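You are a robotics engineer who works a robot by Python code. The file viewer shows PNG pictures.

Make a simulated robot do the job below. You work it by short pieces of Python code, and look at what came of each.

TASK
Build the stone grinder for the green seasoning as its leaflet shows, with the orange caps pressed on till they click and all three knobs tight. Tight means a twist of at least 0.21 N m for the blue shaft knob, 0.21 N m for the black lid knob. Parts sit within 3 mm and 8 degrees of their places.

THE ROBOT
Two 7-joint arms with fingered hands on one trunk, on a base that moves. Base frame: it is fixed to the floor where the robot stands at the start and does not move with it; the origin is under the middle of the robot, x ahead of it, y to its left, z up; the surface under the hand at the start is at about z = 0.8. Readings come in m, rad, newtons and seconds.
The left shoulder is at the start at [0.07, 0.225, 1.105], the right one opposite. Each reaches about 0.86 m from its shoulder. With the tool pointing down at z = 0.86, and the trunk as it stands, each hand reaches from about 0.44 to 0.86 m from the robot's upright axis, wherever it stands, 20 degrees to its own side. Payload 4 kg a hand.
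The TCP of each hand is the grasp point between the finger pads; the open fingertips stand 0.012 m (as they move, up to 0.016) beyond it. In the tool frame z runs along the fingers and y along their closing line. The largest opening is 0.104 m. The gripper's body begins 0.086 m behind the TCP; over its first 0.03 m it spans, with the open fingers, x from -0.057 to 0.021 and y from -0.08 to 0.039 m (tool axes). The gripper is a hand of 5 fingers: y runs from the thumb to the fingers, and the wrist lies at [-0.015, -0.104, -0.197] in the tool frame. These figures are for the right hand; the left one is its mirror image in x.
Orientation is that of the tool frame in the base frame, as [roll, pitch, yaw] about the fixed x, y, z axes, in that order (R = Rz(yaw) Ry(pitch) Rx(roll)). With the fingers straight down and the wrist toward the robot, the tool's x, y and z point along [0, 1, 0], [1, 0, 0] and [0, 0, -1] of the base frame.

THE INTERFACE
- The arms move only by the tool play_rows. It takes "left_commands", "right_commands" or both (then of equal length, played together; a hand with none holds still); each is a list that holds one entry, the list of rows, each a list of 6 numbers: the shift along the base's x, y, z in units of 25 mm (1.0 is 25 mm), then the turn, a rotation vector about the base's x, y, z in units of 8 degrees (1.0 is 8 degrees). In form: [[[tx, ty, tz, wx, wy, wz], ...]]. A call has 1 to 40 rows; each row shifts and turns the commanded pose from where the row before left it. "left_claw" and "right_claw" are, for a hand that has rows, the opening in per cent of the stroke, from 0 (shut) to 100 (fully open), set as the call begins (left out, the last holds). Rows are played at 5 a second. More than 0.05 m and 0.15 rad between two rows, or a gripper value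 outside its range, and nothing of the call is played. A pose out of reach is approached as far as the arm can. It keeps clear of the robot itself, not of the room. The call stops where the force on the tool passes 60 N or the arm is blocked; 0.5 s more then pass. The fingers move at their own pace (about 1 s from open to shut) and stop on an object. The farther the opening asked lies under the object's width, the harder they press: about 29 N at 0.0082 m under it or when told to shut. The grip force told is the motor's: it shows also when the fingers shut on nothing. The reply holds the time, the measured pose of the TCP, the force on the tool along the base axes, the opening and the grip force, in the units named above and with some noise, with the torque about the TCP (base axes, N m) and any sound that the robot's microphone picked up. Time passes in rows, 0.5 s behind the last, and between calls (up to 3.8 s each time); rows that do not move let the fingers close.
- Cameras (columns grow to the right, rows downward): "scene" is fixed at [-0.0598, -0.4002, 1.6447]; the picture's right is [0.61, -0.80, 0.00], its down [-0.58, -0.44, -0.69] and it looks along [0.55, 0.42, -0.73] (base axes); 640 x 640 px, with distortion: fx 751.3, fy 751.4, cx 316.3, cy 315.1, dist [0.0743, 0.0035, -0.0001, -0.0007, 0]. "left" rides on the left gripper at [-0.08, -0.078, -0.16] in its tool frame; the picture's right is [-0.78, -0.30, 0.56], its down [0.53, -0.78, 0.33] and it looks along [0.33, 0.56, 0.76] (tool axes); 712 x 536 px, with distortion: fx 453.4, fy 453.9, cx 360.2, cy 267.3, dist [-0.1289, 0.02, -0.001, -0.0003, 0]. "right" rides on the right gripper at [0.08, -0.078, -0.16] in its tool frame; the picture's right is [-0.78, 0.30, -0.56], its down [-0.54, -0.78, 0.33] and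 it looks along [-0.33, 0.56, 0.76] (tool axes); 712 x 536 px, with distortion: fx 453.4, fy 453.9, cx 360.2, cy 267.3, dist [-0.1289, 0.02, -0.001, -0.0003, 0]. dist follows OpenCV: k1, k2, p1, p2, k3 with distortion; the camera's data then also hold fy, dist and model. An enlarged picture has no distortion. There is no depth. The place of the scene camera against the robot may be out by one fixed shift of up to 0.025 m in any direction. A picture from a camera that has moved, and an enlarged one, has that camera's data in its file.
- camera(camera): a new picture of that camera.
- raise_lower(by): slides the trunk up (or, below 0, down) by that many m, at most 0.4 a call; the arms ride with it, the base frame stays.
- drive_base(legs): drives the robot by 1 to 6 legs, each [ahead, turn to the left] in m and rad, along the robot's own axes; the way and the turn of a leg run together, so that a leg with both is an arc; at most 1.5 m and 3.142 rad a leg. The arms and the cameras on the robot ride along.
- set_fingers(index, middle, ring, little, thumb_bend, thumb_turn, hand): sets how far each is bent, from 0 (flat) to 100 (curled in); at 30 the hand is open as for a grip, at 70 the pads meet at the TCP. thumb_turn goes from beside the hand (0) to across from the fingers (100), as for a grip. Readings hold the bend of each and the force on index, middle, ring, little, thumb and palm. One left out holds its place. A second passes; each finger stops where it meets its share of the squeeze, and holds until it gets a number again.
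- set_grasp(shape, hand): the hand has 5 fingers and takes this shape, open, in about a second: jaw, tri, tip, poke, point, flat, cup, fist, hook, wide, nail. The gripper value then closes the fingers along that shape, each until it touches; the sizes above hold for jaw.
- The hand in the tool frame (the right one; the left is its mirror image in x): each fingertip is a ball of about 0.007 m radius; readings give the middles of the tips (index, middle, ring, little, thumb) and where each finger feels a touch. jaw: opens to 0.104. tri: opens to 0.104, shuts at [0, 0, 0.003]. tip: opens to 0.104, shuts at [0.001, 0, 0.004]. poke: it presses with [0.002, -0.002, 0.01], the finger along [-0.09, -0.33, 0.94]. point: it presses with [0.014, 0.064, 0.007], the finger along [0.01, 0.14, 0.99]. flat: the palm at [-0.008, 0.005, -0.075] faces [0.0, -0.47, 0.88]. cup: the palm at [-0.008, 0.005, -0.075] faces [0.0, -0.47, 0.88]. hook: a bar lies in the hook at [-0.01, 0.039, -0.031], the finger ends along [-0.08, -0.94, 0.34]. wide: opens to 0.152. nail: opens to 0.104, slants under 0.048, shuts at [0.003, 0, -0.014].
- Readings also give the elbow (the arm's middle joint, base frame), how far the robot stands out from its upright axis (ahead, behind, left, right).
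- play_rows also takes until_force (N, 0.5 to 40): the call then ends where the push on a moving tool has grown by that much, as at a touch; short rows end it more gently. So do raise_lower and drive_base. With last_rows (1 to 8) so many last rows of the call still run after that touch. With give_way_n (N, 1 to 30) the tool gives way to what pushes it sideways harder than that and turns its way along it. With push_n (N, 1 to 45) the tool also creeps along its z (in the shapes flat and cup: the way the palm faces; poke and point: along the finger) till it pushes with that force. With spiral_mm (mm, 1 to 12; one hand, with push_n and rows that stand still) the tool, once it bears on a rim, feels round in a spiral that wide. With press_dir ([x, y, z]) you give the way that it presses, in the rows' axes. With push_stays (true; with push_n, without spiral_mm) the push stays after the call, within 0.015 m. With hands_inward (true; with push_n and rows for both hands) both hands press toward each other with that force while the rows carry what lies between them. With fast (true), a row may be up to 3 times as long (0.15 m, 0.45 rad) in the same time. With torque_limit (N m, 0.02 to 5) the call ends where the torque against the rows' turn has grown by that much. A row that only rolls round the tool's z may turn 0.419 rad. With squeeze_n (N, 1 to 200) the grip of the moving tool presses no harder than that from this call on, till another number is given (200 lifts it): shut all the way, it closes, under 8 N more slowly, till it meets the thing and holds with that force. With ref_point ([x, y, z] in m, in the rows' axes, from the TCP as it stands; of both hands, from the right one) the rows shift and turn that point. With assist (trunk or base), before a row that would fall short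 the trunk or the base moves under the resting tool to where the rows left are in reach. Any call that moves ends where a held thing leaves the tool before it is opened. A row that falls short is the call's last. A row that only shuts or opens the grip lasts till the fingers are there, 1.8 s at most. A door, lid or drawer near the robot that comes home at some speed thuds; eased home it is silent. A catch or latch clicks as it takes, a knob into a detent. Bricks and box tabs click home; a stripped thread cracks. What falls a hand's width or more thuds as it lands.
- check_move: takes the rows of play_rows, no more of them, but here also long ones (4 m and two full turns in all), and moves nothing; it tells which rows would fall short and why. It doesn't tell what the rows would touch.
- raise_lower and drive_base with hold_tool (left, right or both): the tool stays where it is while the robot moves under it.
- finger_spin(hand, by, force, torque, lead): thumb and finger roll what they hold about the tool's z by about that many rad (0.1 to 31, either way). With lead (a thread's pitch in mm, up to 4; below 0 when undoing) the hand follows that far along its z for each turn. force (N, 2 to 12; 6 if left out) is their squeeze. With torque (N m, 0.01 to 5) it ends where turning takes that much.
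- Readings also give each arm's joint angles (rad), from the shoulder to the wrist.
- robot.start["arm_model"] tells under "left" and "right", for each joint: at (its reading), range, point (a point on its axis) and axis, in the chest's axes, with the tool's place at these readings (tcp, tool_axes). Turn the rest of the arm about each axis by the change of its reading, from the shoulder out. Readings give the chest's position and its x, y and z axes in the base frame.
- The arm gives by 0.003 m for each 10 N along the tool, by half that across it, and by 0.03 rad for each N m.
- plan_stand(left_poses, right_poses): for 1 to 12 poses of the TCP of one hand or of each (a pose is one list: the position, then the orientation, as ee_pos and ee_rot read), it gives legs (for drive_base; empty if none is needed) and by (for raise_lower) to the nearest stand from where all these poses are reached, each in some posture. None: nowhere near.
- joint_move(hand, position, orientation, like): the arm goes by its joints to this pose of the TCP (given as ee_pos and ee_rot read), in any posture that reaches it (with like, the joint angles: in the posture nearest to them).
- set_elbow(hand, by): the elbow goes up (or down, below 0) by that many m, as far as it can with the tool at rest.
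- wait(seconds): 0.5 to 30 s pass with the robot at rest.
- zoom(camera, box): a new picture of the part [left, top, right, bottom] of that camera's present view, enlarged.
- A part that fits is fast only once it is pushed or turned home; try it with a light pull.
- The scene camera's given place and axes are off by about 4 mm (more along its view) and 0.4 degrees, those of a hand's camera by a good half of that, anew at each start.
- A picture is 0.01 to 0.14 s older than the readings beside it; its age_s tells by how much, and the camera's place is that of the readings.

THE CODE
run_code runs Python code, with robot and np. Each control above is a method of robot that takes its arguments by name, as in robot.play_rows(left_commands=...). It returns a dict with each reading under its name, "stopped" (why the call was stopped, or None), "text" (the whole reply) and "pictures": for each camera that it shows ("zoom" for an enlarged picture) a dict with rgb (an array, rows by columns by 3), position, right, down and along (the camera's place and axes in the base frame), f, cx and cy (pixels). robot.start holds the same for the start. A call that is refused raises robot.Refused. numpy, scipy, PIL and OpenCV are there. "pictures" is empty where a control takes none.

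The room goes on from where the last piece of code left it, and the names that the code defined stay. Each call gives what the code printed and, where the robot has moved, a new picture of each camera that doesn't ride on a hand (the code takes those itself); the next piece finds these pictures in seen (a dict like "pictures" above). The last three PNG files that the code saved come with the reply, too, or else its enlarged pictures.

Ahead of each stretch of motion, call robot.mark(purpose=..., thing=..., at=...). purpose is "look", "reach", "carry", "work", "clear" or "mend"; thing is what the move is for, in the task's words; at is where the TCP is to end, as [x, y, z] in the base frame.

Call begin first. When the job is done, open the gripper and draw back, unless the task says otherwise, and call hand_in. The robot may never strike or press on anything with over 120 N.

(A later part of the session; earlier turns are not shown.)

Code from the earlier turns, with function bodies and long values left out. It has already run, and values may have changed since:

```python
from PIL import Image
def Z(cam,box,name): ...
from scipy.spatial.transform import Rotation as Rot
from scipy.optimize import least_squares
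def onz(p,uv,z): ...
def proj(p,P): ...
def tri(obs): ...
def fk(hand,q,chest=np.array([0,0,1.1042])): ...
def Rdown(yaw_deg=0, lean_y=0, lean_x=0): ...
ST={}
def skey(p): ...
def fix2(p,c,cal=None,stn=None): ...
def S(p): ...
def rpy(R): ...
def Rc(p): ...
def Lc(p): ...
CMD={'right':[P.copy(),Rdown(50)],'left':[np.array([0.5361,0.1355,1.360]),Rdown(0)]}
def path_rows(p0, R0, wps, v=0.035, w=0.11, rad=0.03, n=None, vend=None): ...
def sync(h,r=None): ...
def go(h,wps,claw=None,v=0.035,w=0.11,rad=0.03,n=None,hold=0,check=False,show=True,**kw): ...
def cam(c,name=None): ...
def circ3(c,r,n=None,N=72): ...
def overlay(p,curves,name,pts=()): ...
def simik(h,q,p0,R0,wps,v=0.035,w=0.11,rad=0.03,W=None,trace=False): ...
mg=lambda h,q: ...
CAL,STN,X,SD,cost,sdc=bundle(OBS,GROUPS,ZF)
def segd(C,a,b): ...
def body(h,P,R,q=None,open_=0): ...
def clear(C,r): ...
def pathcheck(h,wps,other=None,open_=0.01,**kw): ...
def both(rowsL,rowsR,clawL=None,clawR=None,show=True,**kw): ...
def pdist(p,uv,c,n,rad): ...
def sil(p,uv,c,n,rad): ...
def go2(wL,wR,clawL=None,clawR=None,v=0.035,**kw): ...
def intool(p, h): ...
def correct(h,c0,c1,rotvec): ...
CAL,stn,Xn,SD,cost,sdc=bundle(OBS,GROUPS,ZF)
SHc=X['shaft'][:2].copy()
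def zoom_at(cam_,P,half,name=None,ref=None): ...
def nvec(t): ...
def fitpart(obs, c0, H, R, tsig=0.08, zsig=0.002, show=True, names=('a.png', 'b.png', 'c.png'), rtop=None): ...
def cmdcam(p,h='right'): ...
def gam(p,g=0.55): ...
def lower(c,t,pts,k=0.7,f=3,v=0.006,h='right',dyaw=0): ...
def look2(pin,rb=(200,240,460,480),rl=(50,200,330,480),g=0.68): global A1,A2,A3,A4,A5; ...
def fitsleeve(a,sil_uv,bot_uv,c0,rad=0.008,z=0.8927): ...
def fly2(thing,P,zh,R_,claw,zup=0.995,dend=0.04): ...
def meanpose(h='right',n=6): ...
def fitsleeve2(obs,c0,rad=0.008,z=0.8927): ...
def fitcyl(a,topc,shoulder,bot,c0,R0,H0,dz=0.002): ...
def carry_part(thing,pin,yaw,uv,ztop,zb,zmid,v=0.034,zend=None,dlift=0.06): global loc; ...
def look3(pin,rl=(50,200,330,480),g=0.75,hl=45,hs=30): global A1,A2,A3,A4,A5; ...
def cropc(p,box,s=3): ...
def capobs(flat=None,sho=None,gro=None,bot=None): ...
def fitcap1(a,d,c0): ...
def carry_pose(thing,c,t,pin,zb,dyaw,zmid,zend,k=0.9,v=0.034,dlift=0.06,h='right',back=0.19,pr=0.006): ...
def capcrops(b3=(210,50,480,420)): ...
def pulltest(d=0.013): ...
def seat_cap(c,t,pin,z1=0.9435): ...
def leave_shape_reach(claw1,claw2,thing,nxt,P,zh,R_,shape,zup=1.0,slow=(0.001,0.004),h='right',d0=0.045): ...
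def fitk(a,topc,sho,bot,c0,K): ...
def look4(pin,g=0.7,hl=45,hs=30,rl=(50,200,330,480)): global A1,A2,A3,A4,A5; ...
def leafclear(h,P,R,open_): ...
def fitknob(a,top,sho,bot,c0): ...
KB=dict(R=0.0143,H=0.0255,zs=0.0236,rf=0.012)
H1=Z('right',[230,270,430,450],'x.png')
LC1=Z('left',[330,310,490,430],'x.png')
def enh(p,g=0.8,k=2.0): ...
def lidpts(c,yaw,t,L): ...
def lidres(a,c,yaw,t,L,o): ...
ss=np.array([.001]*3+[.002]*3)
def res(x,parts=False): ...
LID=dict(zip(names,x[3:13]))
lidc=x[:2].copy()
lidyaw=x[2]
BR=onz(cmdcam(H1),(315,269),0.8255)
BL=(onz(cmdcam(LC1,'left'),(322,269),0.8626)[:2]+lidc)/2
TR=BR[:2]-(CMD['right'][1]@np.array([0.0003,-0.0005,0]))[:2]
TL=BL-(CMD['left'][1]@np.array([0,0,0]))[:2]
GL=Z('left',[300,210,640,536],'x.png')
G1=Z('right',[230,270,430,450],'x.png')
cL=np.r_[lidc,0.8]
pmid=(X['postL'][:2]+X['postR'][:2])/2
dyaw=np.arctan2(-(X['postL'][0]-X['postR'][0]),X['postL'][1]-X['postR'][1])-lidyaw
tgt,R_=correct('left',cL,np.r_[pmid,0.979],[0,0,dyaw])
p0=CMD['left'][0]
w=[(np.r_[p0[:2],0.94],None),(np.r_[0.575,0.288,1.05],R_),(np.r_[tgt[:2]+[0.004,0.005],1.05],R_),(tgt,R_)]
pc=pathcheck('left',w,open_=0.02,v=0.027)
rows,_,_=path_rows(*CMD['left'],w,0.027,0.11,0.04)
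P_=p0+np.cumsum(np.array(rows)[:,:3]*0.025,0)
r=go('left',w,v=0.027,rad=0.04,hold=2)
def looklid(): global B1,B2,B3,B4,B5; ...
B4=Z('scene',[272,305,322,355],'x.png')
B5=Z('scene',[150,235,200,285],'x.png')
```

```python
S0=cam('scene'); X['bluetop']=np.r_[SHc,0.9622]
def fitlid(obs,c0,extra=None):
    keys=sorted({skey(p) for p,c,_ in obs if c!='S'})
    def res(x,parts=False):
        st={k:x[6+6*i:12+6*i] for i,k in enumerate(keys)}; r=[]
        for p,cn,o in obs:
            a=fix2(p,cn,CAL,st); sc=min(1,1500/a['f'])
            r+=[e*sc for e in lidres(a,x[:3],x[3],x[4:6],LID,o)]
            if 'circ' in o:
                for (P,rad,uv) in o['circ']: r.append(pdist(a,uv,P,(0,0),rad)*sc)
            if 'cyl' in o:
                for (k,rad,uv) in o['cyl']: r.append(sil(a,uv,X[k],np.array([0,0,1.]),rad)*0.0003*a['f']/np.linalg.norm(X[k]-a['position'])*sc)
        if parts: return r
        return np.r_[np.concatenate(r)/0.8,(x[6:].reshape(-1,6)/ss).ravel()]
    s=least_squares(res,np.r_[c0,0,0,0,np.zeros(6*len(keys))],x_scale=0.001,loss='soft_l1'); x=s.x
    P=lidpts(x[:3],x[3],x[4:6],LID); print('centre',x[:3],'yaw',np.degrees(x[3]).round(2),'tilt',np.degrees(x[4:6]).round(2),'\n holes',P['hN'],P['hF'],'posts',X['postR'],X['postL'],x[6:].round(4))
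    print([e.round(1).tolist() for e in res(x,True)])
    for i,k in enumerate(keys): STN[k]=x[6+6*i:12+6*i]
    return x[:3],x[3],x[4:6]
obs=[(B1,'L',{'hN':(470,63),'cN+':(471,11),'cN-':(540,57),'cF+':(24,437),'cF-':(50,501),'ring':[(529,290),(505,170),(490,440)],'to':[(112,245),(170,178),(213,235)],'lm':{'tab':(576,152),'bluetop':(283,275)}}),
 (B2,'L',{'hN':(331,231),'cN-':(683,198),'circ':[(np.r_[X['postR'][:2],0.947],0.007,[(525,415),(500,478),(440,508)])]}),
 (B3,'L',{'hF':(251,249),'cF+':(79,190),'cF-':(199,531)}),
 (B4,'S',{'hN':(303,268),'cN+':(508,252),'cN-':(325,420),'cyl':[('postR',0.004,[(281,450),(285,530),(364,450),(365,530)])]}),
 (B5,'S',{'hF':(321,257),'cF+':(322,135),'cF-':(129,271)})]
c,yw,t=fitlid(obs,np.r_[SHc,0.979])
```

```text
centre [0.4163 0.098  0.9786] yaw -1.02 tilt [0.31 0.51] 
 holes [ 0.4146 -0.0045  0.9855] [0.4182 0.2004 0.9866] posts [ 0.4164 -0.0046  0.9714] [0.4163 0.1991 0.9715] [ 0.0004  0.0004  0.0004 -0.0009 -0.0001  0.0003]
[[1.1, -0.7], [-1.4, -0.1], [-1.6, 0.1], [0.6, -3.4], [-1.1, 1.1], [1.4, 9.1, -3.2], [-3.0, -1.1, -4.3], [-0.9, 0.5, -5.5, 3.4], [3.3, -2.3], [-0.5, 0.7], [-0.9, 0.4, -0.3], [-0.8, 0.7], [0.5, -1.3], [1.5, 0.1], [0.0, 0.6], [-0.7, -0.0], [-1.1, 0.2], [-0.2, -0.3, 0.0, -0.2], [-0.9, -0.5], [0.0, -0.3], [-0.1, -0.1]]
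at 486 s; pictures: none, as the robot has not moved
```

```python
for z in (0.985,0.9865,0.988):
    print(z,'scene',onz(S(B4),(303,268),z),onz(S(B5),(321,257),z),'left',onz(Lc(B2),(331,231),z),onz(Lc(B3),(251,249),z))
print(tri([(S(B4),(303,268)),(Lc(B2),(331,231))]) if True else '', tri([(S(B5),(321,257)),(Lc(B3),(251,249))]))
a=Lc(B2); overlay(a,[circ3(X['postR'],0.003,(0,0),40),circ3(X['postR']-[0,0,0.001],0.004,(0,0),40),circ3(np.r_[X['postR'][:2],0.947],0.007,(0,0),60)],'a.png')
a=S(B5); overlay(a,[circ3(X['postL'],0.003,(0,0),40),circ3(np.r_[X['postL'][:2],0.947],0.007,(0,0),60)],'b.png')
a=S(B4); overlay(a,[circ3(X['postR'],0.003,(0,0),40),circ3(np.r_[X['postR'][:2],0.947],0.007,(0,0),60)],'c.png')
```

```text
0.985 scene [ 0.4153 -0.0039  0.985 ] [0.4194 0.201  0.985 ] left [ 0.4149 -0.0041  0.985 ] [0.419  0.2015 0.985 ]
0.9865 scene [ 0.4142 -0.0048  0.9865] [0.4183 0.1997 0.9865] left [ 0.4142 -0.0038  0.9865] [0.4183 0.2003 0.9865]
0.988 scene [ 0.4132 -0.0057  0.988 ] [0.4172 0.1983 0.988 ] left [ 0.4136 -0.0035  0.988 ] [0.4176 0.1991 0.988 ]
(array([ 0.4149, -0.0041,  0.9854]), [0.15, 0.15]) (array([0.4183, 0.2   , 0.9865]), [0.27, 0.27])
at 486 s; pictures: a.png, b.png, c.png
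```

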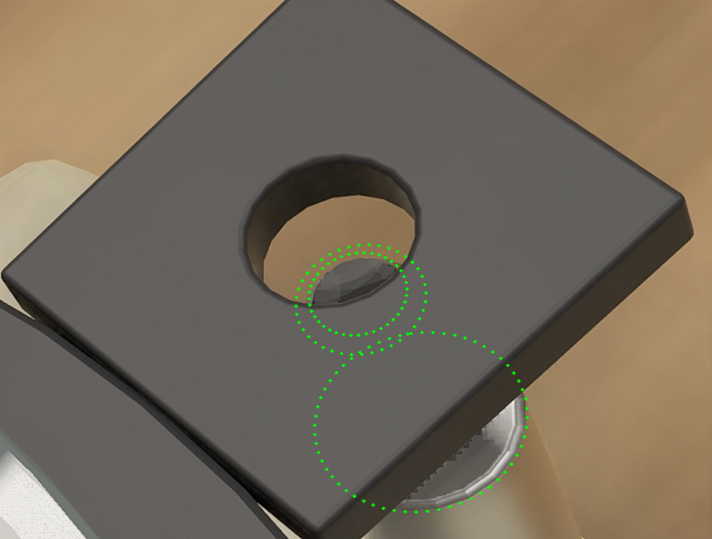

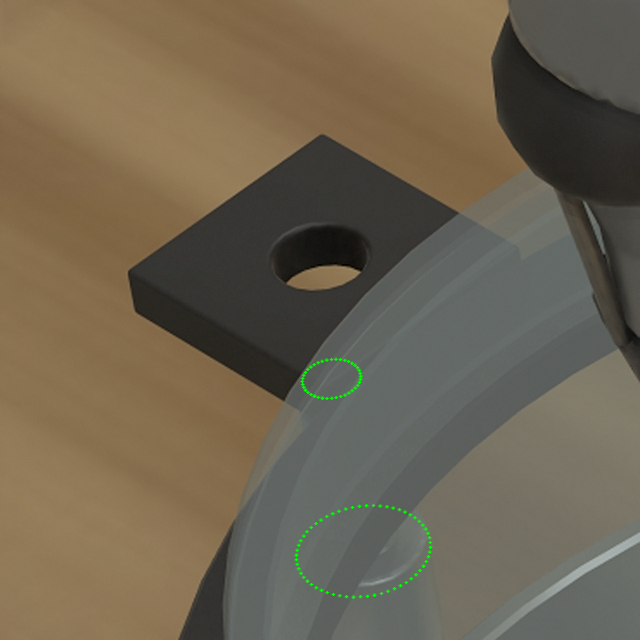

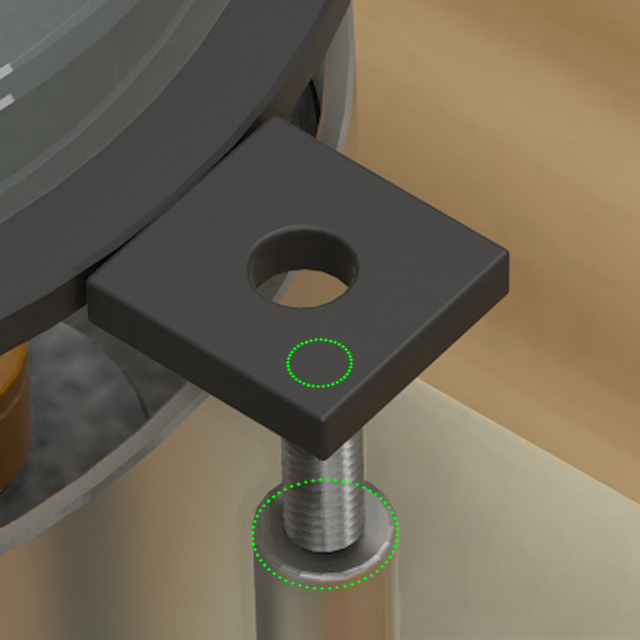

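```python
c=np.array([0.4166,0.098,0.9785]); z0=ST['left_ee_pos'][2]
r=lower(c,np.radians([0.3,0.4]),[(0.41635,0.0973,0.975),(0.41635,0.0973,0.9445)],k=0.8,f=3.5,v=0.004,h='left',dyaw=0.97)
print('measured bottom',c[2]+r['left_ee_pos'][2]-z0,r.get('heard')); looklid()
```

```text
t 488.9 stopped: stopped in row 11 (left hand): the force on the tool changed by as much as was asked; the commanded pose now lies on the row's line, as far along as the tool got
 left pos [0.4153, 0.0964, 1.0033] rot [3.139, 0.004, 1.333] F [-0.1, 0.9, 1.0] T [0.02, 0.0, 0.04] w 0.0288 gf 14.3 ff [8.7, 7.7, 0.0, 0.0, 15.1, 0.0] q [ 0.3   0.24 -0.48  2.14  0.17 -1.65  0.36] elbow [0.12, 0.2939, 1.02]
 {'left_touch': [[-0.0062, 0.0156, 0.004], [0.0075, 0.0167, 0.0034], None, None, [0.0019, -0.0191, 0.003]], "left joints allow a turn about the tool's z of": [4.014, -0.873], 'stopped in row 11 (left hand)': "the force on the tool changed by as much as was asked; the commanded pose now lies on the row's line, as far along as the tool got"}
part bottom now about 0.9487
measured bottom 0.9487000000000003 None
at 489 s; pictures: scene, a.png, b.png, c.png
```

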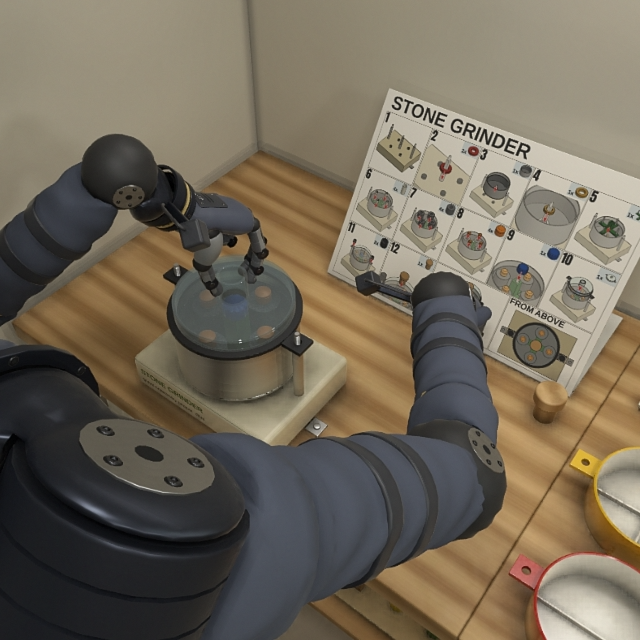

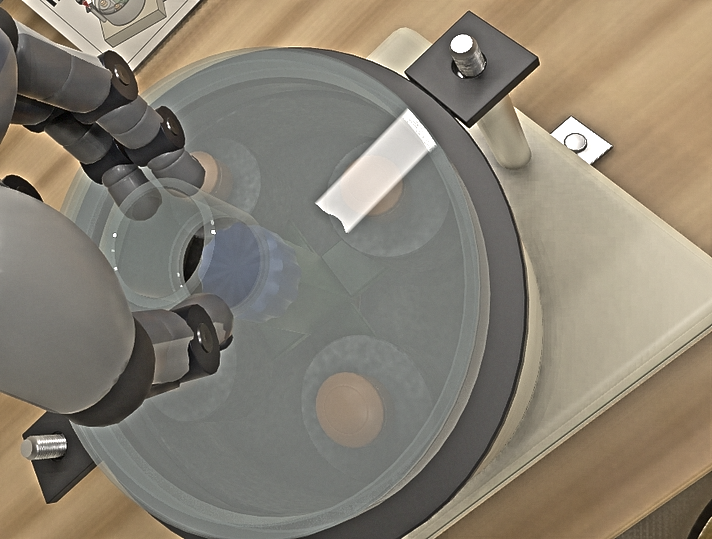

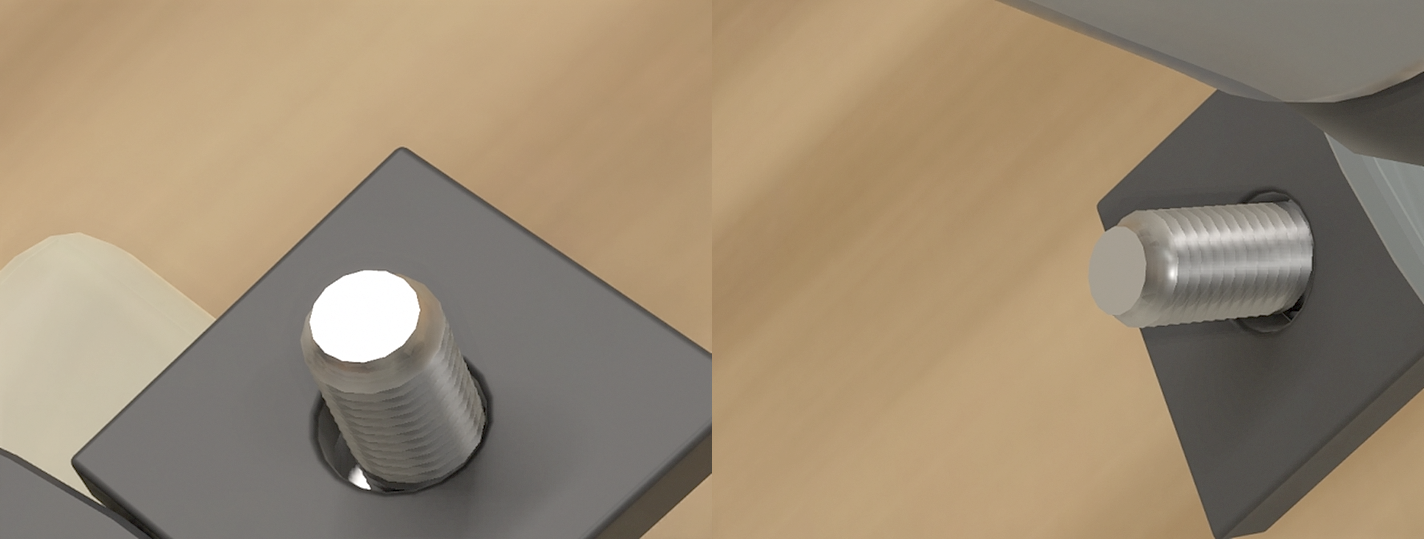

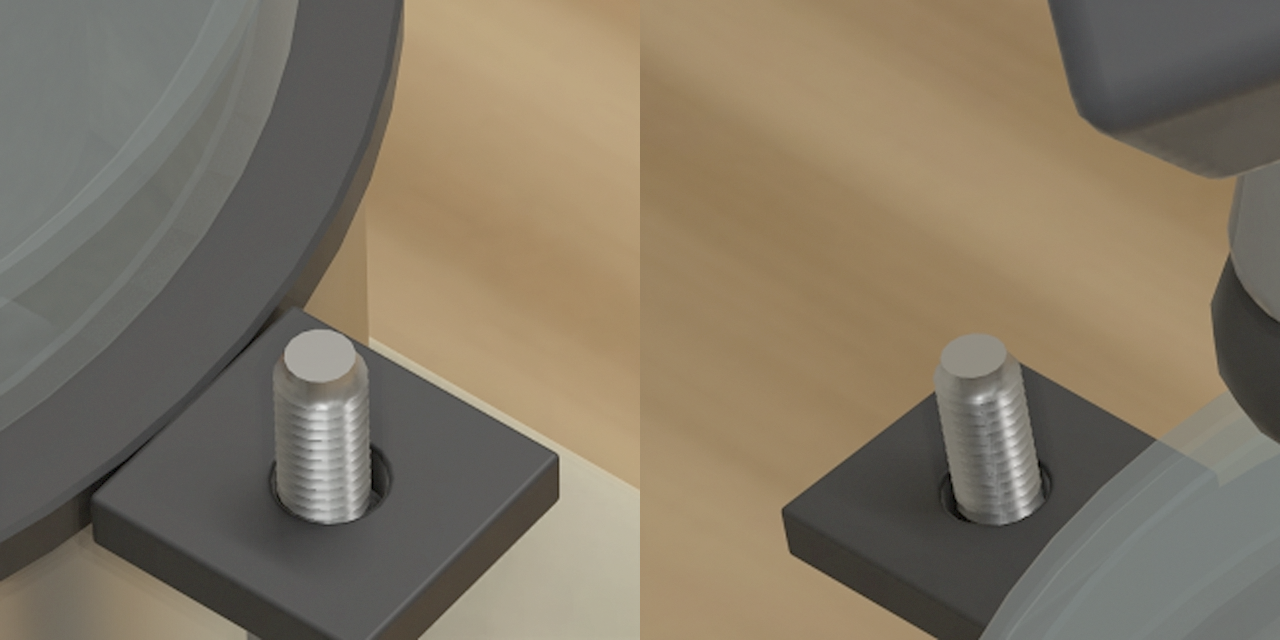

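```python
print(tri([(S(B4),(331,486)),(Lc(B2),(402,420))]), tri([(S(B5),(356,490)),(Lc(B3),(553,262))]))
sync('left'); CH=np.array(ST['chest position']); 
# right arm bodies at the posts and the plug
RB=[]
qr=np.array(ST['right_joint angles'])
for P,yaws in ((np.r_[X['postR'][:2],0.98],(20,-10)),(np.r_[X['postL'][:2],0.98],(25,0,-10)),(np.r_[X['postL'][:2],1.06],(15,)),(np.r_[SHc,1.1],(20,))):
    for y in yaws:
        q,el=simik('right',qr,*CMD['right'],[(np.r_[0.58,-0.08,1.03],None),(P+[0,0,0.04],Rdown(y)),(P,None)])
        print(P,y,q.round(2),el.round(2),round(mg('right',q),2)); RB.append(body('right',P,Rdown(y),q,0.02))
RBC=np.concatenate([b[0] for b in RB]);RBr=np.concatenate([b[1] for b in RB])
Lnow=Lc(cam('left')); Lt=intool(cam('left'),'left')
def viewok(P,R_):
    a=dict(Lt);a['position']=P+R_@Lt['position']
    for k in('right','down','along'): a[k]=R_@Lt[k]
    U=proj(a,np.array([X['postR'],X['postL'],X['postR']+[0,0,0.04],X['postL']+[0,0,0.04]]))
    front=all((np.array([X['postR'],X['postL']])-a['position'])@a['along']>0.1)
    return front and all((15<v<520 and 15<u<690 and (u>440 or v<160)) for u,v in U),a['position'],U[:2]
rng=np.random.default_rng(0); cands=[]
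import time; t0=time.time()
while time.time()-t0<40 and len(cands)<25:
    P=np.array([rng.uniform(0.42,0.66),rng.uniform(0.18,0.36),rng.uniform(1.05,1.3)]); yw=rng.uniform(-100,-10); R_=Rot.from_rotvec(np.radians([rng.uniform(-30,20),rng.uniform(-35,10),0])).as_matrix()@Rdown(yw)
    ok,cp,U=viewok(P,R_)
    if not ok: continue
    C,rr=body('left',P,R_,None,0.02)
    if clear(C,rr)['wall']<0.03: continue
    if (np.linalg.norm(C[:,None]-RBC[None],axis=2)-rr[:,None]-RBr[None]).min()<0.045: continue
    w=[(CMD['left'][0]+[0,0,0.05],None),(P,R_)]
    q,el=simik('left',ST['left_joint angles'],*CMD['left'],w,v=0.05,w=0.15); pp,_,_=fk('left',q,CH)
    if np.linalg.norm(pp-P)>0.002 or mg('left',q)<0.1: continue
    C,rr=body('left',P,R_,q,0.02); d=(np.linalg.norm(C[:,None]-RBC[None],axis=2)-rr[:,None]-RBr[None]).min()
    if d<0.035 or clear(C,rr)['wall']<0.025: continue
    cands.append((P,R_,q,el,d,cp,U))
for k,(P,R_,q,el,d,cp,U) in enumerate(cands): print(k,P.round(3),np.degrees(rpy(R_)).round(0),'mg',round(mg('left',q),2),'el',el.round(2),'d',round(d,3),'cam',cp.round(2),U.round(0).tolist())
```

```text
(array([ 0.4176, -0.0044,  0.9536]), [0.06, 0.06]) (array([0.4151, 0.1985, 0.9568]), [0.61, 0.61])
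[ 0.4164 -0.0046  0.98  ] 20 [ 0.8   0.43 -1.19  1.98  0.39 -1.44  0.94] [ 0.23 -0.34  1.11] 0.54
[ 0.4164 -0.0046  0.98  ] -10 [ 0.78  0.27 -1.21  1.91  0.2  -1.8   1.38] [ 0.24 -0.29  1.1 ] 0.2
[0.4163 0.1991 0.98  ] 25 [ 0.92 -0.14 -1.33  1.45  0.33 -1.4   0.98] [ 0.27 -0.16  1.13] 0.26
[0.4163 0.1991 0.98  ] 0 [ 0.9  -0.27 -1.33  1.33  0.18 -1.64  1.35] [ 0.26 -0.12  1.13] 0.13
[0.4163 0.1991 0.98  ] -10 [ 0.89 -0.33 -1.32  1.25  0.14 -1.73  1.47] [ 0.25 -0.1   1.13] 0.07
[0.4163 0.1991 1.06  ] 15 [ 1.04 -0.2  -1.26  1.5   0.38 -1.65  1.13] [ 0.29 -0.14  1.17] 0.2
[0.4163 0.0972 1.1   ] 20 [ 1.07  0.09 -1.16  1.85  0.54 -1.72  1.02] [ 0.3  -0.24  1.17] 0.28
at 489 s; pictures: none, as the robot has not moved
```

```python
print(viewok(np.array([0.555,0.268,1.07]),Rdown(-88)))
from collections import Counter
cnt=Counter(); cands=[]; t0=time.time()
while time.time()-t0<50 and len(cands)<20:
    P=np.array([rng.uniform(0.40,0.70),rng.uniform(0.15,0.36),rng.uniform(1.05,1.35)]); yw=rng.uniform(-100,-10); R_=Rot.from_rotvec(np.radians([rng.uniform(-35,25),rng.uniform(-45,10),0])).as_matrix()@Rdown(yw)
    ok,cp,U=viewok(P,R_)
    if not ok: cnt['view']+=1; continue
    C,rr=body('left',P,R_,None,0.02)
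    if clear(C,rr)['wall']<0.025: cnt['wall']+=1; continue
    if (np.linalg.norm(C[:,None]-RBC[None],axis=2)-rr[:,None]-RBr[None]).min()<0.04: cnt['right']+=1; continue
    w=[(CMD['left'][0]+[0,0,0.05],None),(P,R_)]
    q,el=simik('left',ST['left_joint angles'],*CMD['left'],w,v=0.05,w=0.15); pp,_,_=fk('left',q,CH)
    if np.linalg.norm(pp-P)>0.002 or mg('left',q)<0.06: cnt['ik']+=1; continue
    C,rr=body('left',P,R_,q,0.02); d=(np.linalg.norm(C[:,None]-RBC[None],axis=2)-rr[:,None]-RBr[None]).min()
    if d<0.03: cnt['arm']+=1; continue
    if clear(C,rr)['wall']<0.02: cnt['wall2']+=1; continue
    cands.append((P,R_,q,el,d,cp,U))
print(cnt)
for k,(P,R_,q,el,d,cp,U) in enumerate(cands): print(k,P.round(3),np.degrees(rpy(R_)).round(0),'mg',round(mg('left',q),2),'el',el.round(2),'d',round(d,3),'cam',cp.round(2),U.round(0).tolist())
for P,y in (([0.33,0.35,0.93],0),([0.30,0.35,0.90],0),([0.36,0.36,0.90],5),([0.33,0.36,0.88],10),([0.40,0.37,0.87],10)):
    P=np.array(P);R_=Rdown(y); w=[(CMD['left'][0]+[0,0,0.04],None),(np.r_[0.38,0.27,1.04],None),(P,R_)]
    pc=pathcheck('left',w,open_=0.03); C,rr=body('left',P,R_,pc[1],0.02); print(P,y,pc,round((np.linalg.norm(C[:,None]-RBC[None],axis=2)-rr[:,None]-RBr[None]).min(),3))
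```

```text
(False, array([0.4725, 0.3399, 1.2291]), array([[472.7943,  11.759 ],
       [615.5462, 175.2155]]))
Counter({'view': 13922, 'wall': 1002, 'right': 619, 'ik': 609, 'arm': 34, 'wall2': 20})
0 [0.411 0.191 1.25 ] [157. -17.  -5.] mg 0.11 el [0.23 0.38 1.13] d 0.039 cam [0.31 0.33 1.34] [[560.0, 325.0], [685.0, 501.0]]
[0.33 0.35 0.93] 0 ({'wall': 0.004, 'pL': 0.076, 'pR': 0.109, 'sh': 0.054, 'margin': 0.21, 'err': -0.0004}, array([-0.34,  0.45,  0.28,  2.21,  0.5 , -1.27,  0.07]), array([-0.072,  0.375,  1.039]), 13) 0.028
[0.3  0.35 0.9 ] 0 ({'wall': 0.004, 'pL': 0.076, 'pR': 0.109, 'sh': 0.054, 'margin': 0.2, 'err': -0.0004}, array([-0.47,  0.41,  0.29,  2.21,  0.49, -1.15,  0.02]), array([-0.111,  0.362,  1.046]), 14) 0.069
[0.36 0.36 0.9 ] 5 ({'wall': 0.005, 'pL': 0.075, 'pR': 0.109, 'sh': 0.054, 'margin': 0.21, 'err': -0.0003}, array([-0.26,  0.42,  0.21,  2.07,  0.4 , -1.21,  0.12]), array([-0.048,  0.366,  1.028]), 14) 0.034
[0.33 0.36 0.88] 10 ({'wall': 0.006, 'pL': 0.075, 'pR': 0.109, 'sh': 0.053, 'margin': 0.21, 'err': -0.0004}, array([-0.36,  0.36,  0.23,  2.11,  0.31, -1.15,  0.18]), array([-0.082,  0.347,  1.029]), 15) 0.058
[0.4  0.37 0.87] 10 ({'wall': 0.006, 'pL': 0.075, 'pR': 0.109, 'sh': 0.054, 'margin': 0.21, 'err': -0.0003}, array([-0.13,  0.4 ,  0.15,  1.89,  0.31, -1.15,  0.18]), array([-0.012,  0.356,  1.019]), 15) 0.024
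at 489 s; pictures: none, as the robot has not moved
```

```python
qL=np.array(ST['left_joint angles']); pL0,RL0=CMD['left']
def lidclear(C,rr):
    d1=np.min(segd(C,(SHc[0],SHc[1],0.97),(SHc[0],SHc[1],0.993))-rr-0.019)
    rad=np.linalg.norm(C[:,:2]-SHc,axis=1); dz=C[:,2]-0.977; dr=rad-0.088; d2=np.min(np.hypot(np.maximum(dz,0),np.maximum(dr,0))-rr)
    return round(float(d1),3),round(float(d2),3)
for P,y in (([0.30,0.32,0.91],0),([0.30,0.33,0.90],10),([0.29,0.31,0.90],15),([0.31,0.33,0.89],20)):
  for via,vy in (([0.36,0.22,1.03],-5),([0.35,0.22,1.02],10),([0.33,0.24,1.0],15)):
    P=np.array(P);R_=Rdown(y); w=[(pL0+[0,0,0.033],None),(np.array(via),Rdown(vy)),(P,R_)]
    tr=simik('left',qL,pL0,RL0,w,trace=True); ey=max(e[1] for _,e,_ in tr); mm=min(mg('left',q) for q,_,_ in tr)
    lc=np.array([lidclear(*body('left',*fk('left',q,CH)[:2],None,0.025)) for q,_,_ in tr[3:]]).min(0)
    C,rr=body('left',P,R_,tr[-1][0],0.02)
    print(P,y,via,'elbow max y',round(ey,3),'end',tr[-1][1].round(2),'mg',round(mm,2),'lid',lc,'right',round((np.linalg.norm(C[:,None]-RBC[None],axis=2)-rr[:,None]-RBr[None]).min(),3))
```

```text
[0.3  0.32 0.91] 0 [0.36, 0.22, 1.03] elbow max y 0.389 end [-0.11  0.39  1.06] mg 0.11 lid [0.075 0.045] right 0.059
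[0.3  0.32 0.91] 0 [0.35, 0.22, 1.02] elbow max y 0.413 end [-0.1   0.41  1.07] mg 0.08 lid [0.07 0.04] right 0.059
[0.3  0.32 0.91] 0 [0.33, 0.24, 1.0] elbow max y 0.422 end [-0.1   0.42  1.08] mg 0.06 lid [0.068 0.033] right 0.059
[0.3  0.33 0.9 ] 10 [0.36, 0.22, 1.03] elbow max y 0.378 end [-0.11  0.37  1.05] mg 0.1 lid [0.07  0.045] right 0.055
[0.3  0.33 0.9 ] 10 [0.35, 0.22, 1.02] elbow max y 0.395 end [-0.11  0.39  1.06] mg 0.08 lid [0.066 0.041] right 0.055
[0.3  0.33 0.9 ] 10 [0.33, 0.24, 1.0] elbow max y 0.402 end [-0.11  0.4   1.07] mg 0.06 lid [0.063 0.035] right 0.055
[0.29 0.31 0.9 ] 15 [0.36, 0.22, 1.03] elbow max y 0.371 end [-0.12  0.35  1.04] mg 0.1 lid [0.068 0.045] right 0.06
[0.29 0.31 0.9 ] 15 [0.35, 0.22, 1.02] elbow max y 0.379 end [-0.11  0.38  1.06] mg 0.08 lid [0.071 0.04 ] right 0.06
[0.29 0.31 0.9 ] 15 [0.33, 0.24, 1.0] elbow max y 0.385 end [-0.11  0.38  1.06] mg 0.06 lid [0.069 0.033] right 0.06
[0.31 0.33 0.89] 20 [0.36, 0.22, 1.03] elbow max y 0.37 end [-0.1   0.35  1.03] mg 0.11 lid [0.071 0.045] right 0.047
[0.31 0.33 0.89] 20 [0.35, 0.22, 1.02] elbow max y 0.373 end [-0.09  0.37  1.04] mg 0.09 lid [0.067 0.041] right 0.047
[0.31 0.33 0.89] 20 [0.33, 0.24, 1.0] elbow max y 0.378 end [-0.09  0.38  1.05] mg 0.06 lid [0.064 0.034] right 0.047
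at 489 s; pictures: none, as the robot has not moved
```

```python
G1=Z('right',[230,270,430,450],'x.png'); enh(G1,0.45,2).save('a.png')
def fitkb(a,top,sho,bot,c0,zsig=0.0007):
    def res(x):
        c=x[:3];t=x[3:5];n=nvec(t); o=[pdist(a,top,c+n*KB['H'],t,KB['rf'])]
        if sho: o.append(pdist(a,sho,c+n*KB['zs'],t,KB['R']))
        if bot: o.append(pdist(a,bot,c,t,KB['R']))
        return np.r_[np.concatenate(o),(x[2]-c0[2])/zsig]
    s=least_squares(res,np.r_[c0,0,0],x_scale=0.001); print('bottom',s.x[:3],'tilt',np.degrees(s.x[3:]),s.fun.round(1)); return s.x[:3],s.x[3:]
# recalibrate the knob's profile on its upright hover picture
a=Rc(H1); top=[(248,262),(265,215),(308,194),(355,215),(381,275),(368,325),(322,349),(272,325)]; sho=[(232,240),(257,200),(296,184),(333,190),(367,218),(385,260),(385,302),(365,342),(328,364),(288,362)]; bot=[(172,265),(169,307),(190,350),(225,378),(192,232)]
x=fitknob(a,top,sho,bot,X['k1'])
```

```text
[ 0.6194 -0.1061  0.0146  0.0252  0.023   0.0121] [-0.2  1.   0.8 -1.4 -1.   1.5  0.6 -1.7 -0.6  0.  -0.5  0.1  0.1 -0.3  0.1  0.2 -0.1  0.3  0.8  0.5 -1.8  0.9  0.4]
at 489 s; pictures: x.png, a.png
```

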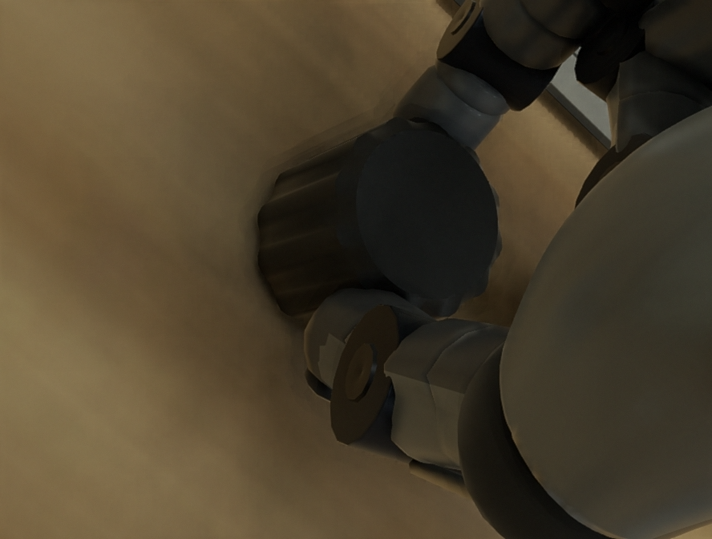

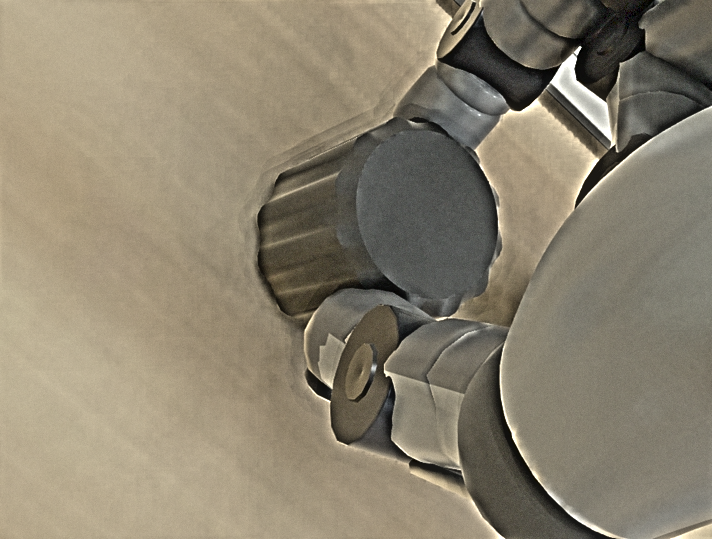

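```python
KB=dict(R=0.0146,H=0.0252,zs=0.023,rf=0.0121)
CMD['right'][0]=(CMD['right'][0]+np.array(ST['right_ee_pos'],float))/2
c,t=fitkb(cmdcam(G1),[(357,205),(375,152),(418,130),(468,155),(497,222),(486,275),(445,298),(395,277)],[(337,180),(339,235),(358,140),(396,118),(487,290),(455,312)],[(259,210),(258,262),(279,175),(283,308)],np.r_[0.618,-0.103,0.8])
print(CMD['right'][1].T@(c-CMD['right'][0]))
p0,R0=CMD['right']; rv=(Rot.from_rotvec([0,0,np.radians(6)])*Rot.from_rotvec(np.r_[-0.7*t,0])).as_rotvec()
tgtR,RR=correct('right',c,np.r_[X['postR'][:2],0.978],rv)
wR=[(np.r_[p0[:2],0.90],None),(np.r_[0.57,-0.085,1.02],RR),(np.r_[tgtR[:2]+[0.004,-0.002],1.025],RR),(tgtR,RR)]
pL0,RL0=CMD['left']; REST=np.array([0.30,0.32,0.90]); wL=[(pL0+[0,0,0.036],None),(np.array([0.37,0.22,1.035]),Rdown(0)),(REST,Rdown(15))]
def simboth(wL,wR,v=0.03):
    n=max(len(path_rows(*CMD['left'],wL,v)[0]),len(path_rows(*CMD['right'],wR,v)[0])); out={}
    for h,w in(('left',wL),('right',wR)):
        rows=path_rows(*CMD[h],w,v,n=n)[0]; p,R_=CMD[h]; ws=[]
        q=np.array(ST[h+'_joint angles']); L=[]
        for rw in rows:
            p2=p+np.array(rw[:3])*0.025; R2=Rot.from_rotvec(np.array(rw[3:])*np.radians(8)).as_matrix()@R_
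            q,el=simik(h,q,p,R_,[(p2,R2)],v=1,w=1); p,R_=p2,R2; L.append((body(h,p,R_,q,0.02),el,mg(h,q),p))
        out[h]=L
    d=[float((np.linalg.norm(a[0][0][:,None]-b[0][0][None],axis=2)-a[0][1][:,None]-b[0][1][None]).min()) for a,b in zip(out['left'],out['right'])]
    print('n',n,'arm-arm',round(min(d),3),'left elbow y',max(a[1][1] for a in out['left']).round(3),'margins',min(a[2] for a in out['left']).round(2),min(a[2] for a in out['right']).round(2),'lid clearance right',np.array([lidclear(*b[0]) for b in out['right']]).min(0))
    print([ (b[3].round(3).tolist()) for b in out['right']][::2])
simboth(wL,wR)
```

```text
bottom [ 0.619  -0.102   0.8003] tilt [1.1457 1.3287] [ 2.2 -0.3 -0.3 -1.9 -0.8  2.6  0.6 -2.8  0.7  0.3 -0.6 -0.   2.1 -1.4  1.1  0.5  0.9 -2.   0.4]
[0.0004 0.0008 0.0225]
n 16 arm-arm 0.127 left elbow y 0.369 margins 0.12 0.45 lid clearance right [0.087 0.025]
[[0.618, -0.103, 0.832], [0.618, -0.102, 0.883], [0.603, -0.097, 0.939], [0.581, -0.089, 0.993], [0.544, -0.071, 1.021], [0.492, -0.044, 1.023], [0.439, -0.017, 1.024], [0.416, -0.005, 1.006]]
at 489 s; pictures: none, as the robot has not moved
```

```python
robot.mark(purpose='carry',thing='black knob',at=(tgtR-[0,0,0.018]).round(3).tolist())
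n=17; z6=[[0.]*6]
rl=path_rows(*CMD['left'],wL,0.03,n=n)[0]; rr_=path_rows(*CMD['right'],wR,0.03,n=n+1)[0]
r=both(z6*2+rl,rr_+z6,clawL=52)
def lookpost(P,rl=(60,150,400,460)):
    global A1,A2,A4
    A1=Z('right',[230,270,430,450],'x.png');A2=Z('right',list(rl),'x.png');A4=zoom_at('scene',np.array(P)+[0,0,0.005],28)
    enh(A1,0.5,1.2).save('a.png');enh(A2,0.65,0.7).save('b.png');Image.fromarray(gam(A4,0.6)).save('c.png')
lookpost(X['postR'])
```

```text
t 493.0 stopped: None
 left pos [0.3001, 0.3211, 0.8985] rot [3.139, 0.004, 1.829] F [-0.2, 0.8, -0.2] T [-0.01, 0.02, 0.0] w 0.0542 gf 0.1 ff [0.0, 0.0, 0.0, 0.0, 0.0, 0.0] q [-0.47  0.42  0.11  2.28  0.15 -1.21  0.48] elbow [-0.1074, 0.3604, 1.0464]
 right pos [0.4144, -0.0063, 0.9996] rot [3.135, 0.015, 1.875] F [1.2, -0.1, -1.0] T [-0.02, 0.03, 0.02] w 0.0227 gf 14.8 ff [13.5, 0.0, 0.0, 0.1, 13.5, 0.1] q [ 0.82  0.41 -1.18  2.01  0.39 -1.53  0.99] elbow [0.2411, -0.3408, 1.1184]
 {'right_touch': [[0.0002, 0.0145, 0.0044], None, None, None, [0.0006, -0.013, 0.0032]], "left joints allow a turn about the tool's z of": [4.363, -1.222], "right joints allow a turn about the tool's z of": [0.698, -3.84]}
at 493 s; pictures: scene, a.png, b.png, c.png
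```

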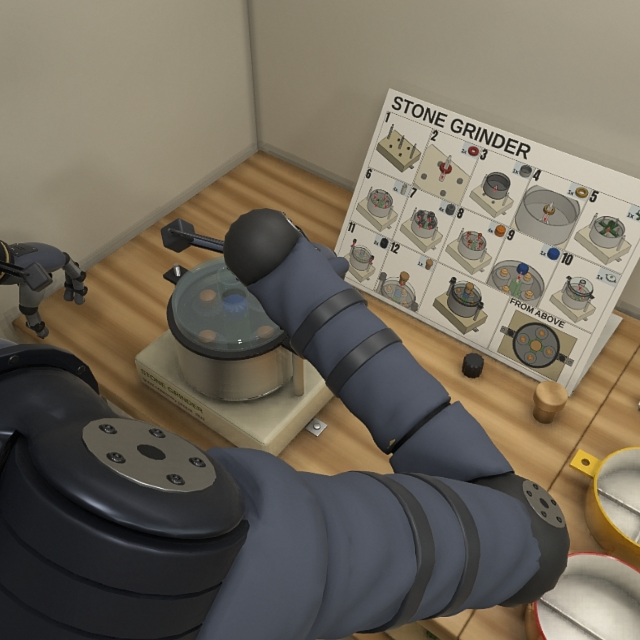

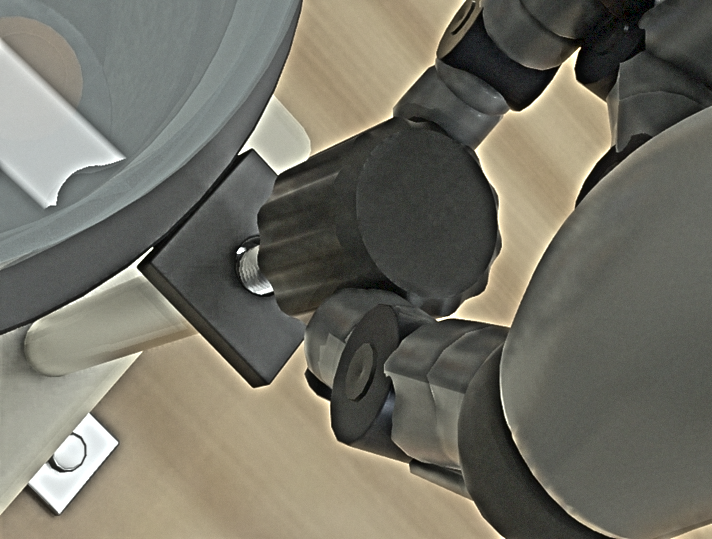

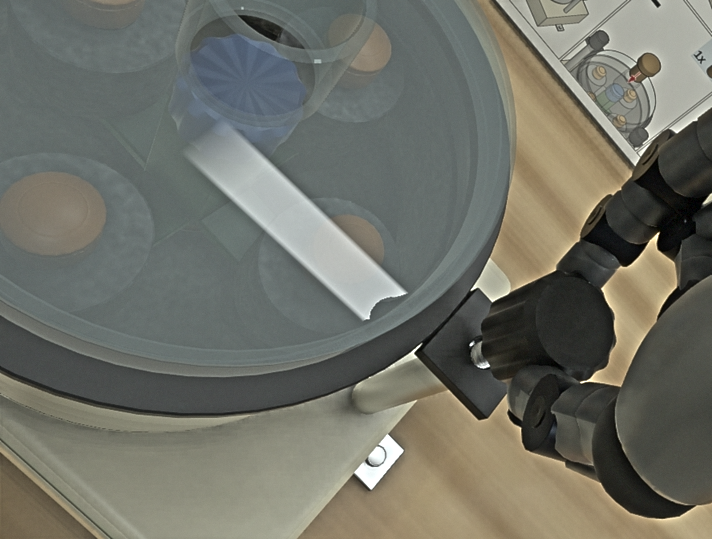

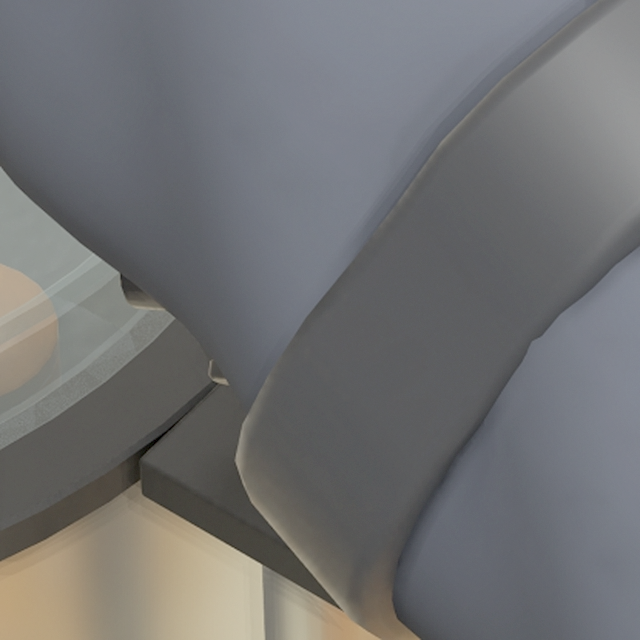

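```python
PZ=Z('right',[265,320,325,385],'x.png'); enh(PZ,0.5,1).save('b.png')
kobs=lambda top,sho,bot:{'top':(KB['rf'],top),'bot_s':(KB['R'],sho,KB['zs']),'bot':(KB['R'],bot)}
c,t=fitpart([(A1,'R',dict(kobs([(357,205),(375,152),(418,130),(468,155),(497,222),(486,275),(445,298),(395,277)],[(337,180),(339,235),(358,140),(396,118),(487,290),(455,314)],[(258,213),(259,264),(278,176),(283,310)]),lm={'tab':(68,452)},cyl=('postR',0.007,[(60,311),(130,277),(80,370),(180,339)]))),(A2,'R',{'lm':{'bluetop':(240,77),'tab':(377,456)}})],np.r_[X['postR'][:2],0.9775],KB['H'],KB['R'],tsig=0.05,zsig=0.001)
print(X['postR'])
a=fix2(PZ,'R'); overlay(a,[circ3(np.r_[X['postR'][:2],0.9545],0.004,(0,0),40),circ3(X['postR'],0.004,(0,0),40),circ3(c,KB['R'],t,90)],'a.png')
```

```text
bottom [ 0.4191 -0.007   0.9753] tilt [0.6 0.6] sd [0.78 0.43 1.87] [0.5 0.7]
  R top [2, 0, 0, -2, -1, 2, 0, -4] | R bot_s [1, 0, -1, 0, 1, 0] | R bot [1, 0, 0, -1] | R lm [0, 1] | R cyl [-4, 1, 0, 1] | R lm [2, 5, -1, 0]
[ 0.4164 -0.0046  0.9714]
at 493 s; pictures: x.png, b.png, a.png
```

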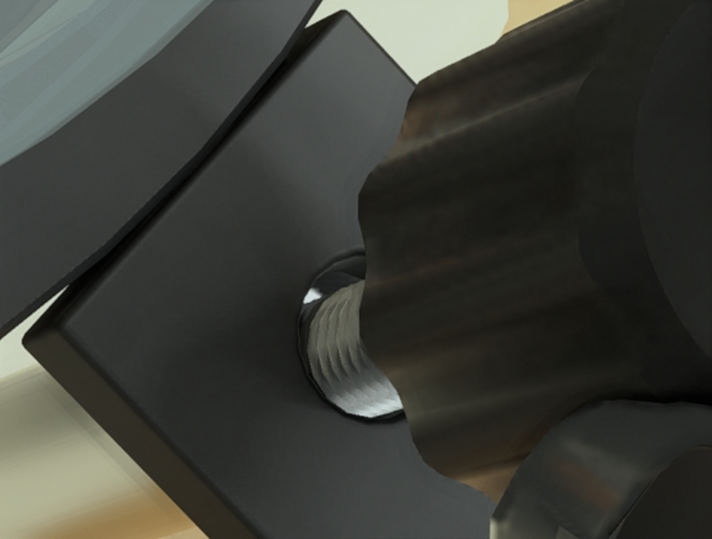

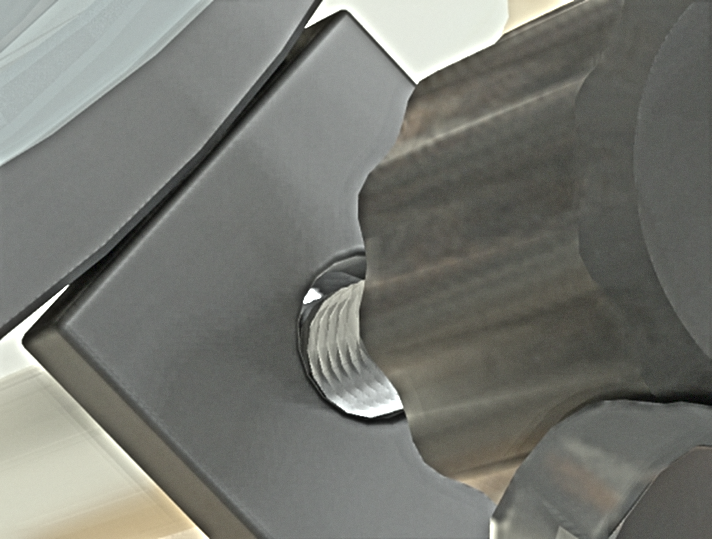

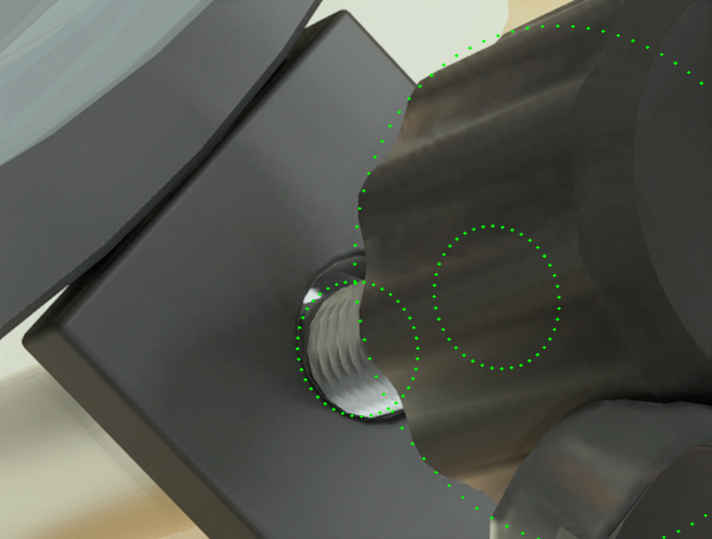

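```python
def relfit(a,az,top,sho,bot,hole,zk,zear,thr=None):
    c,t=fitkb(a,top,sho,bot,np.r_[0.4164,0,zk][:3] if False else np.r_[CMD['right'][0][:2],zk],zsig=0.0002)
    s=least_squares(lambda x:pdist(az,hole,np.r_[x[:2],zear],(0,0),0.0053),CMD['right'][0][:2],x_scale=0.001); print('hole',s.x,s.fun.round(1))
    return c,t,s.x
top=[(357,205),(375,152),(418,130),(468,155),(497,222),(486,275),(445,298),(395,277)];sho=[(337,180),(339,235),(358,140),(396,118),(487,290),(455,314)];bot=[(258,213),(259,264),(278,176),(283,310)]
hole=[(296,335),(306,285),(330,260),(358,251),(305,378),(335,410),(372,423),(400,419)]
hang=0.0225; zk=CMD['right'][0][2]-hang; print(zk)
c,t,hc=relfit(cmdcam(A1),cmdcam(PZ),top,sho,bot,hole,zk,0.954-(ST['right_ee_pos'][2]-CMD['right'][0][2])/2)
print('knob-hole',c[:2]-hc)
a=cmdcam(PZ); up=np.array([0,0,1.])
s=least_squares(lambda x:np.r_[sil(a,[(335,297),(360,282),(385,416),(402,408)],np.r_[x,0.96],up,0.004),(x-hc)/0.001],hc,x_scale=0.001); print('thread',s.x,s.fun.round(1),'knob-thread',c[:2]-s.x)
# corners of the ear seen from the scene to check that the lid has not moved
print(onz(S(A4),(140,458),0.954))
```

```text
0.9779750234852691
bottom [ 0.4162 -0.0046  0.9781] tilt [0.2338 0.6444] [ 2.2 -0.2 -0.  -1.5 -0.7  2.4  0.4 -2.8  0.8  0.3 -0.5  0.3  1.8  0.1  1.2 -0.3  1.2 -1.4  0.4]
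hole [ 0.4165 -0.0031] [-1.4  0.6  0.2 -1.4  1.1 -0.3 -0.6 -0.6]
knob-hole [-0.0003 -0.0015]
thread [ 0.4162 -0.0038] [-0.7  0.3  0.1 -0.3 -0.3 -0.7] knob-thread [ 0.     -0.0008]
[0.4044 0.0109 0.954 ]
at 493 s; pictures: none, as the robot has not moved
```

```python
c=np.array([0.4164+0.0006,-0.0046-0.0011,0.977]); z0=ST['right_ee_pos'][2]
r=lower(c,t,[(0.4164,-0.0046,0.974),(0.4164,-0.0046,0.955)],k=0.5,f=2.5,v=0.0035)
print('measured bottom',c[2]+r['right_ee_pos'][2]-z0); lookpost(X['postR'])
```

```text
t 495.6 stopped: stopped in row 9 (right hand): the force on the tool changed by as much as was asked; the commanded pose now lies on the row's line, as far along as the tool got
 right pos [0.4149, -0.0047, 0.9802] rot [3.131, 0.023, 1.874] F [0.9, -0.7, 1.4] T [0.01, 0.0, 0.01] w 0.0224 gf 15.8 ff [13.8, 0.0, 0.0, 0.1, 14.3, 0.0] q [ 0.79  0.41 -1.21  1.98  0.34 -1.49  0.99] elbow [0.2353, -0.3388, 1.1103]
 {'right_touch': [[0.0007, 0.0146, 0.0035], None, None, None, [-0.0005, -0.0131, 0.0036]], "right joints allow a turn about the tool's z of": [0.698, -3.84], 'stopped in row 9 (right hand)': "the force on the tool changed by as much as was asked; the commanded pose now lies on the row's line, as far along as the tool got"}
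part bottom now about 0.9567
measured bottom 0.9575999999999998
at 496 s; pictures: scene, a.png, b.png, c.png
```

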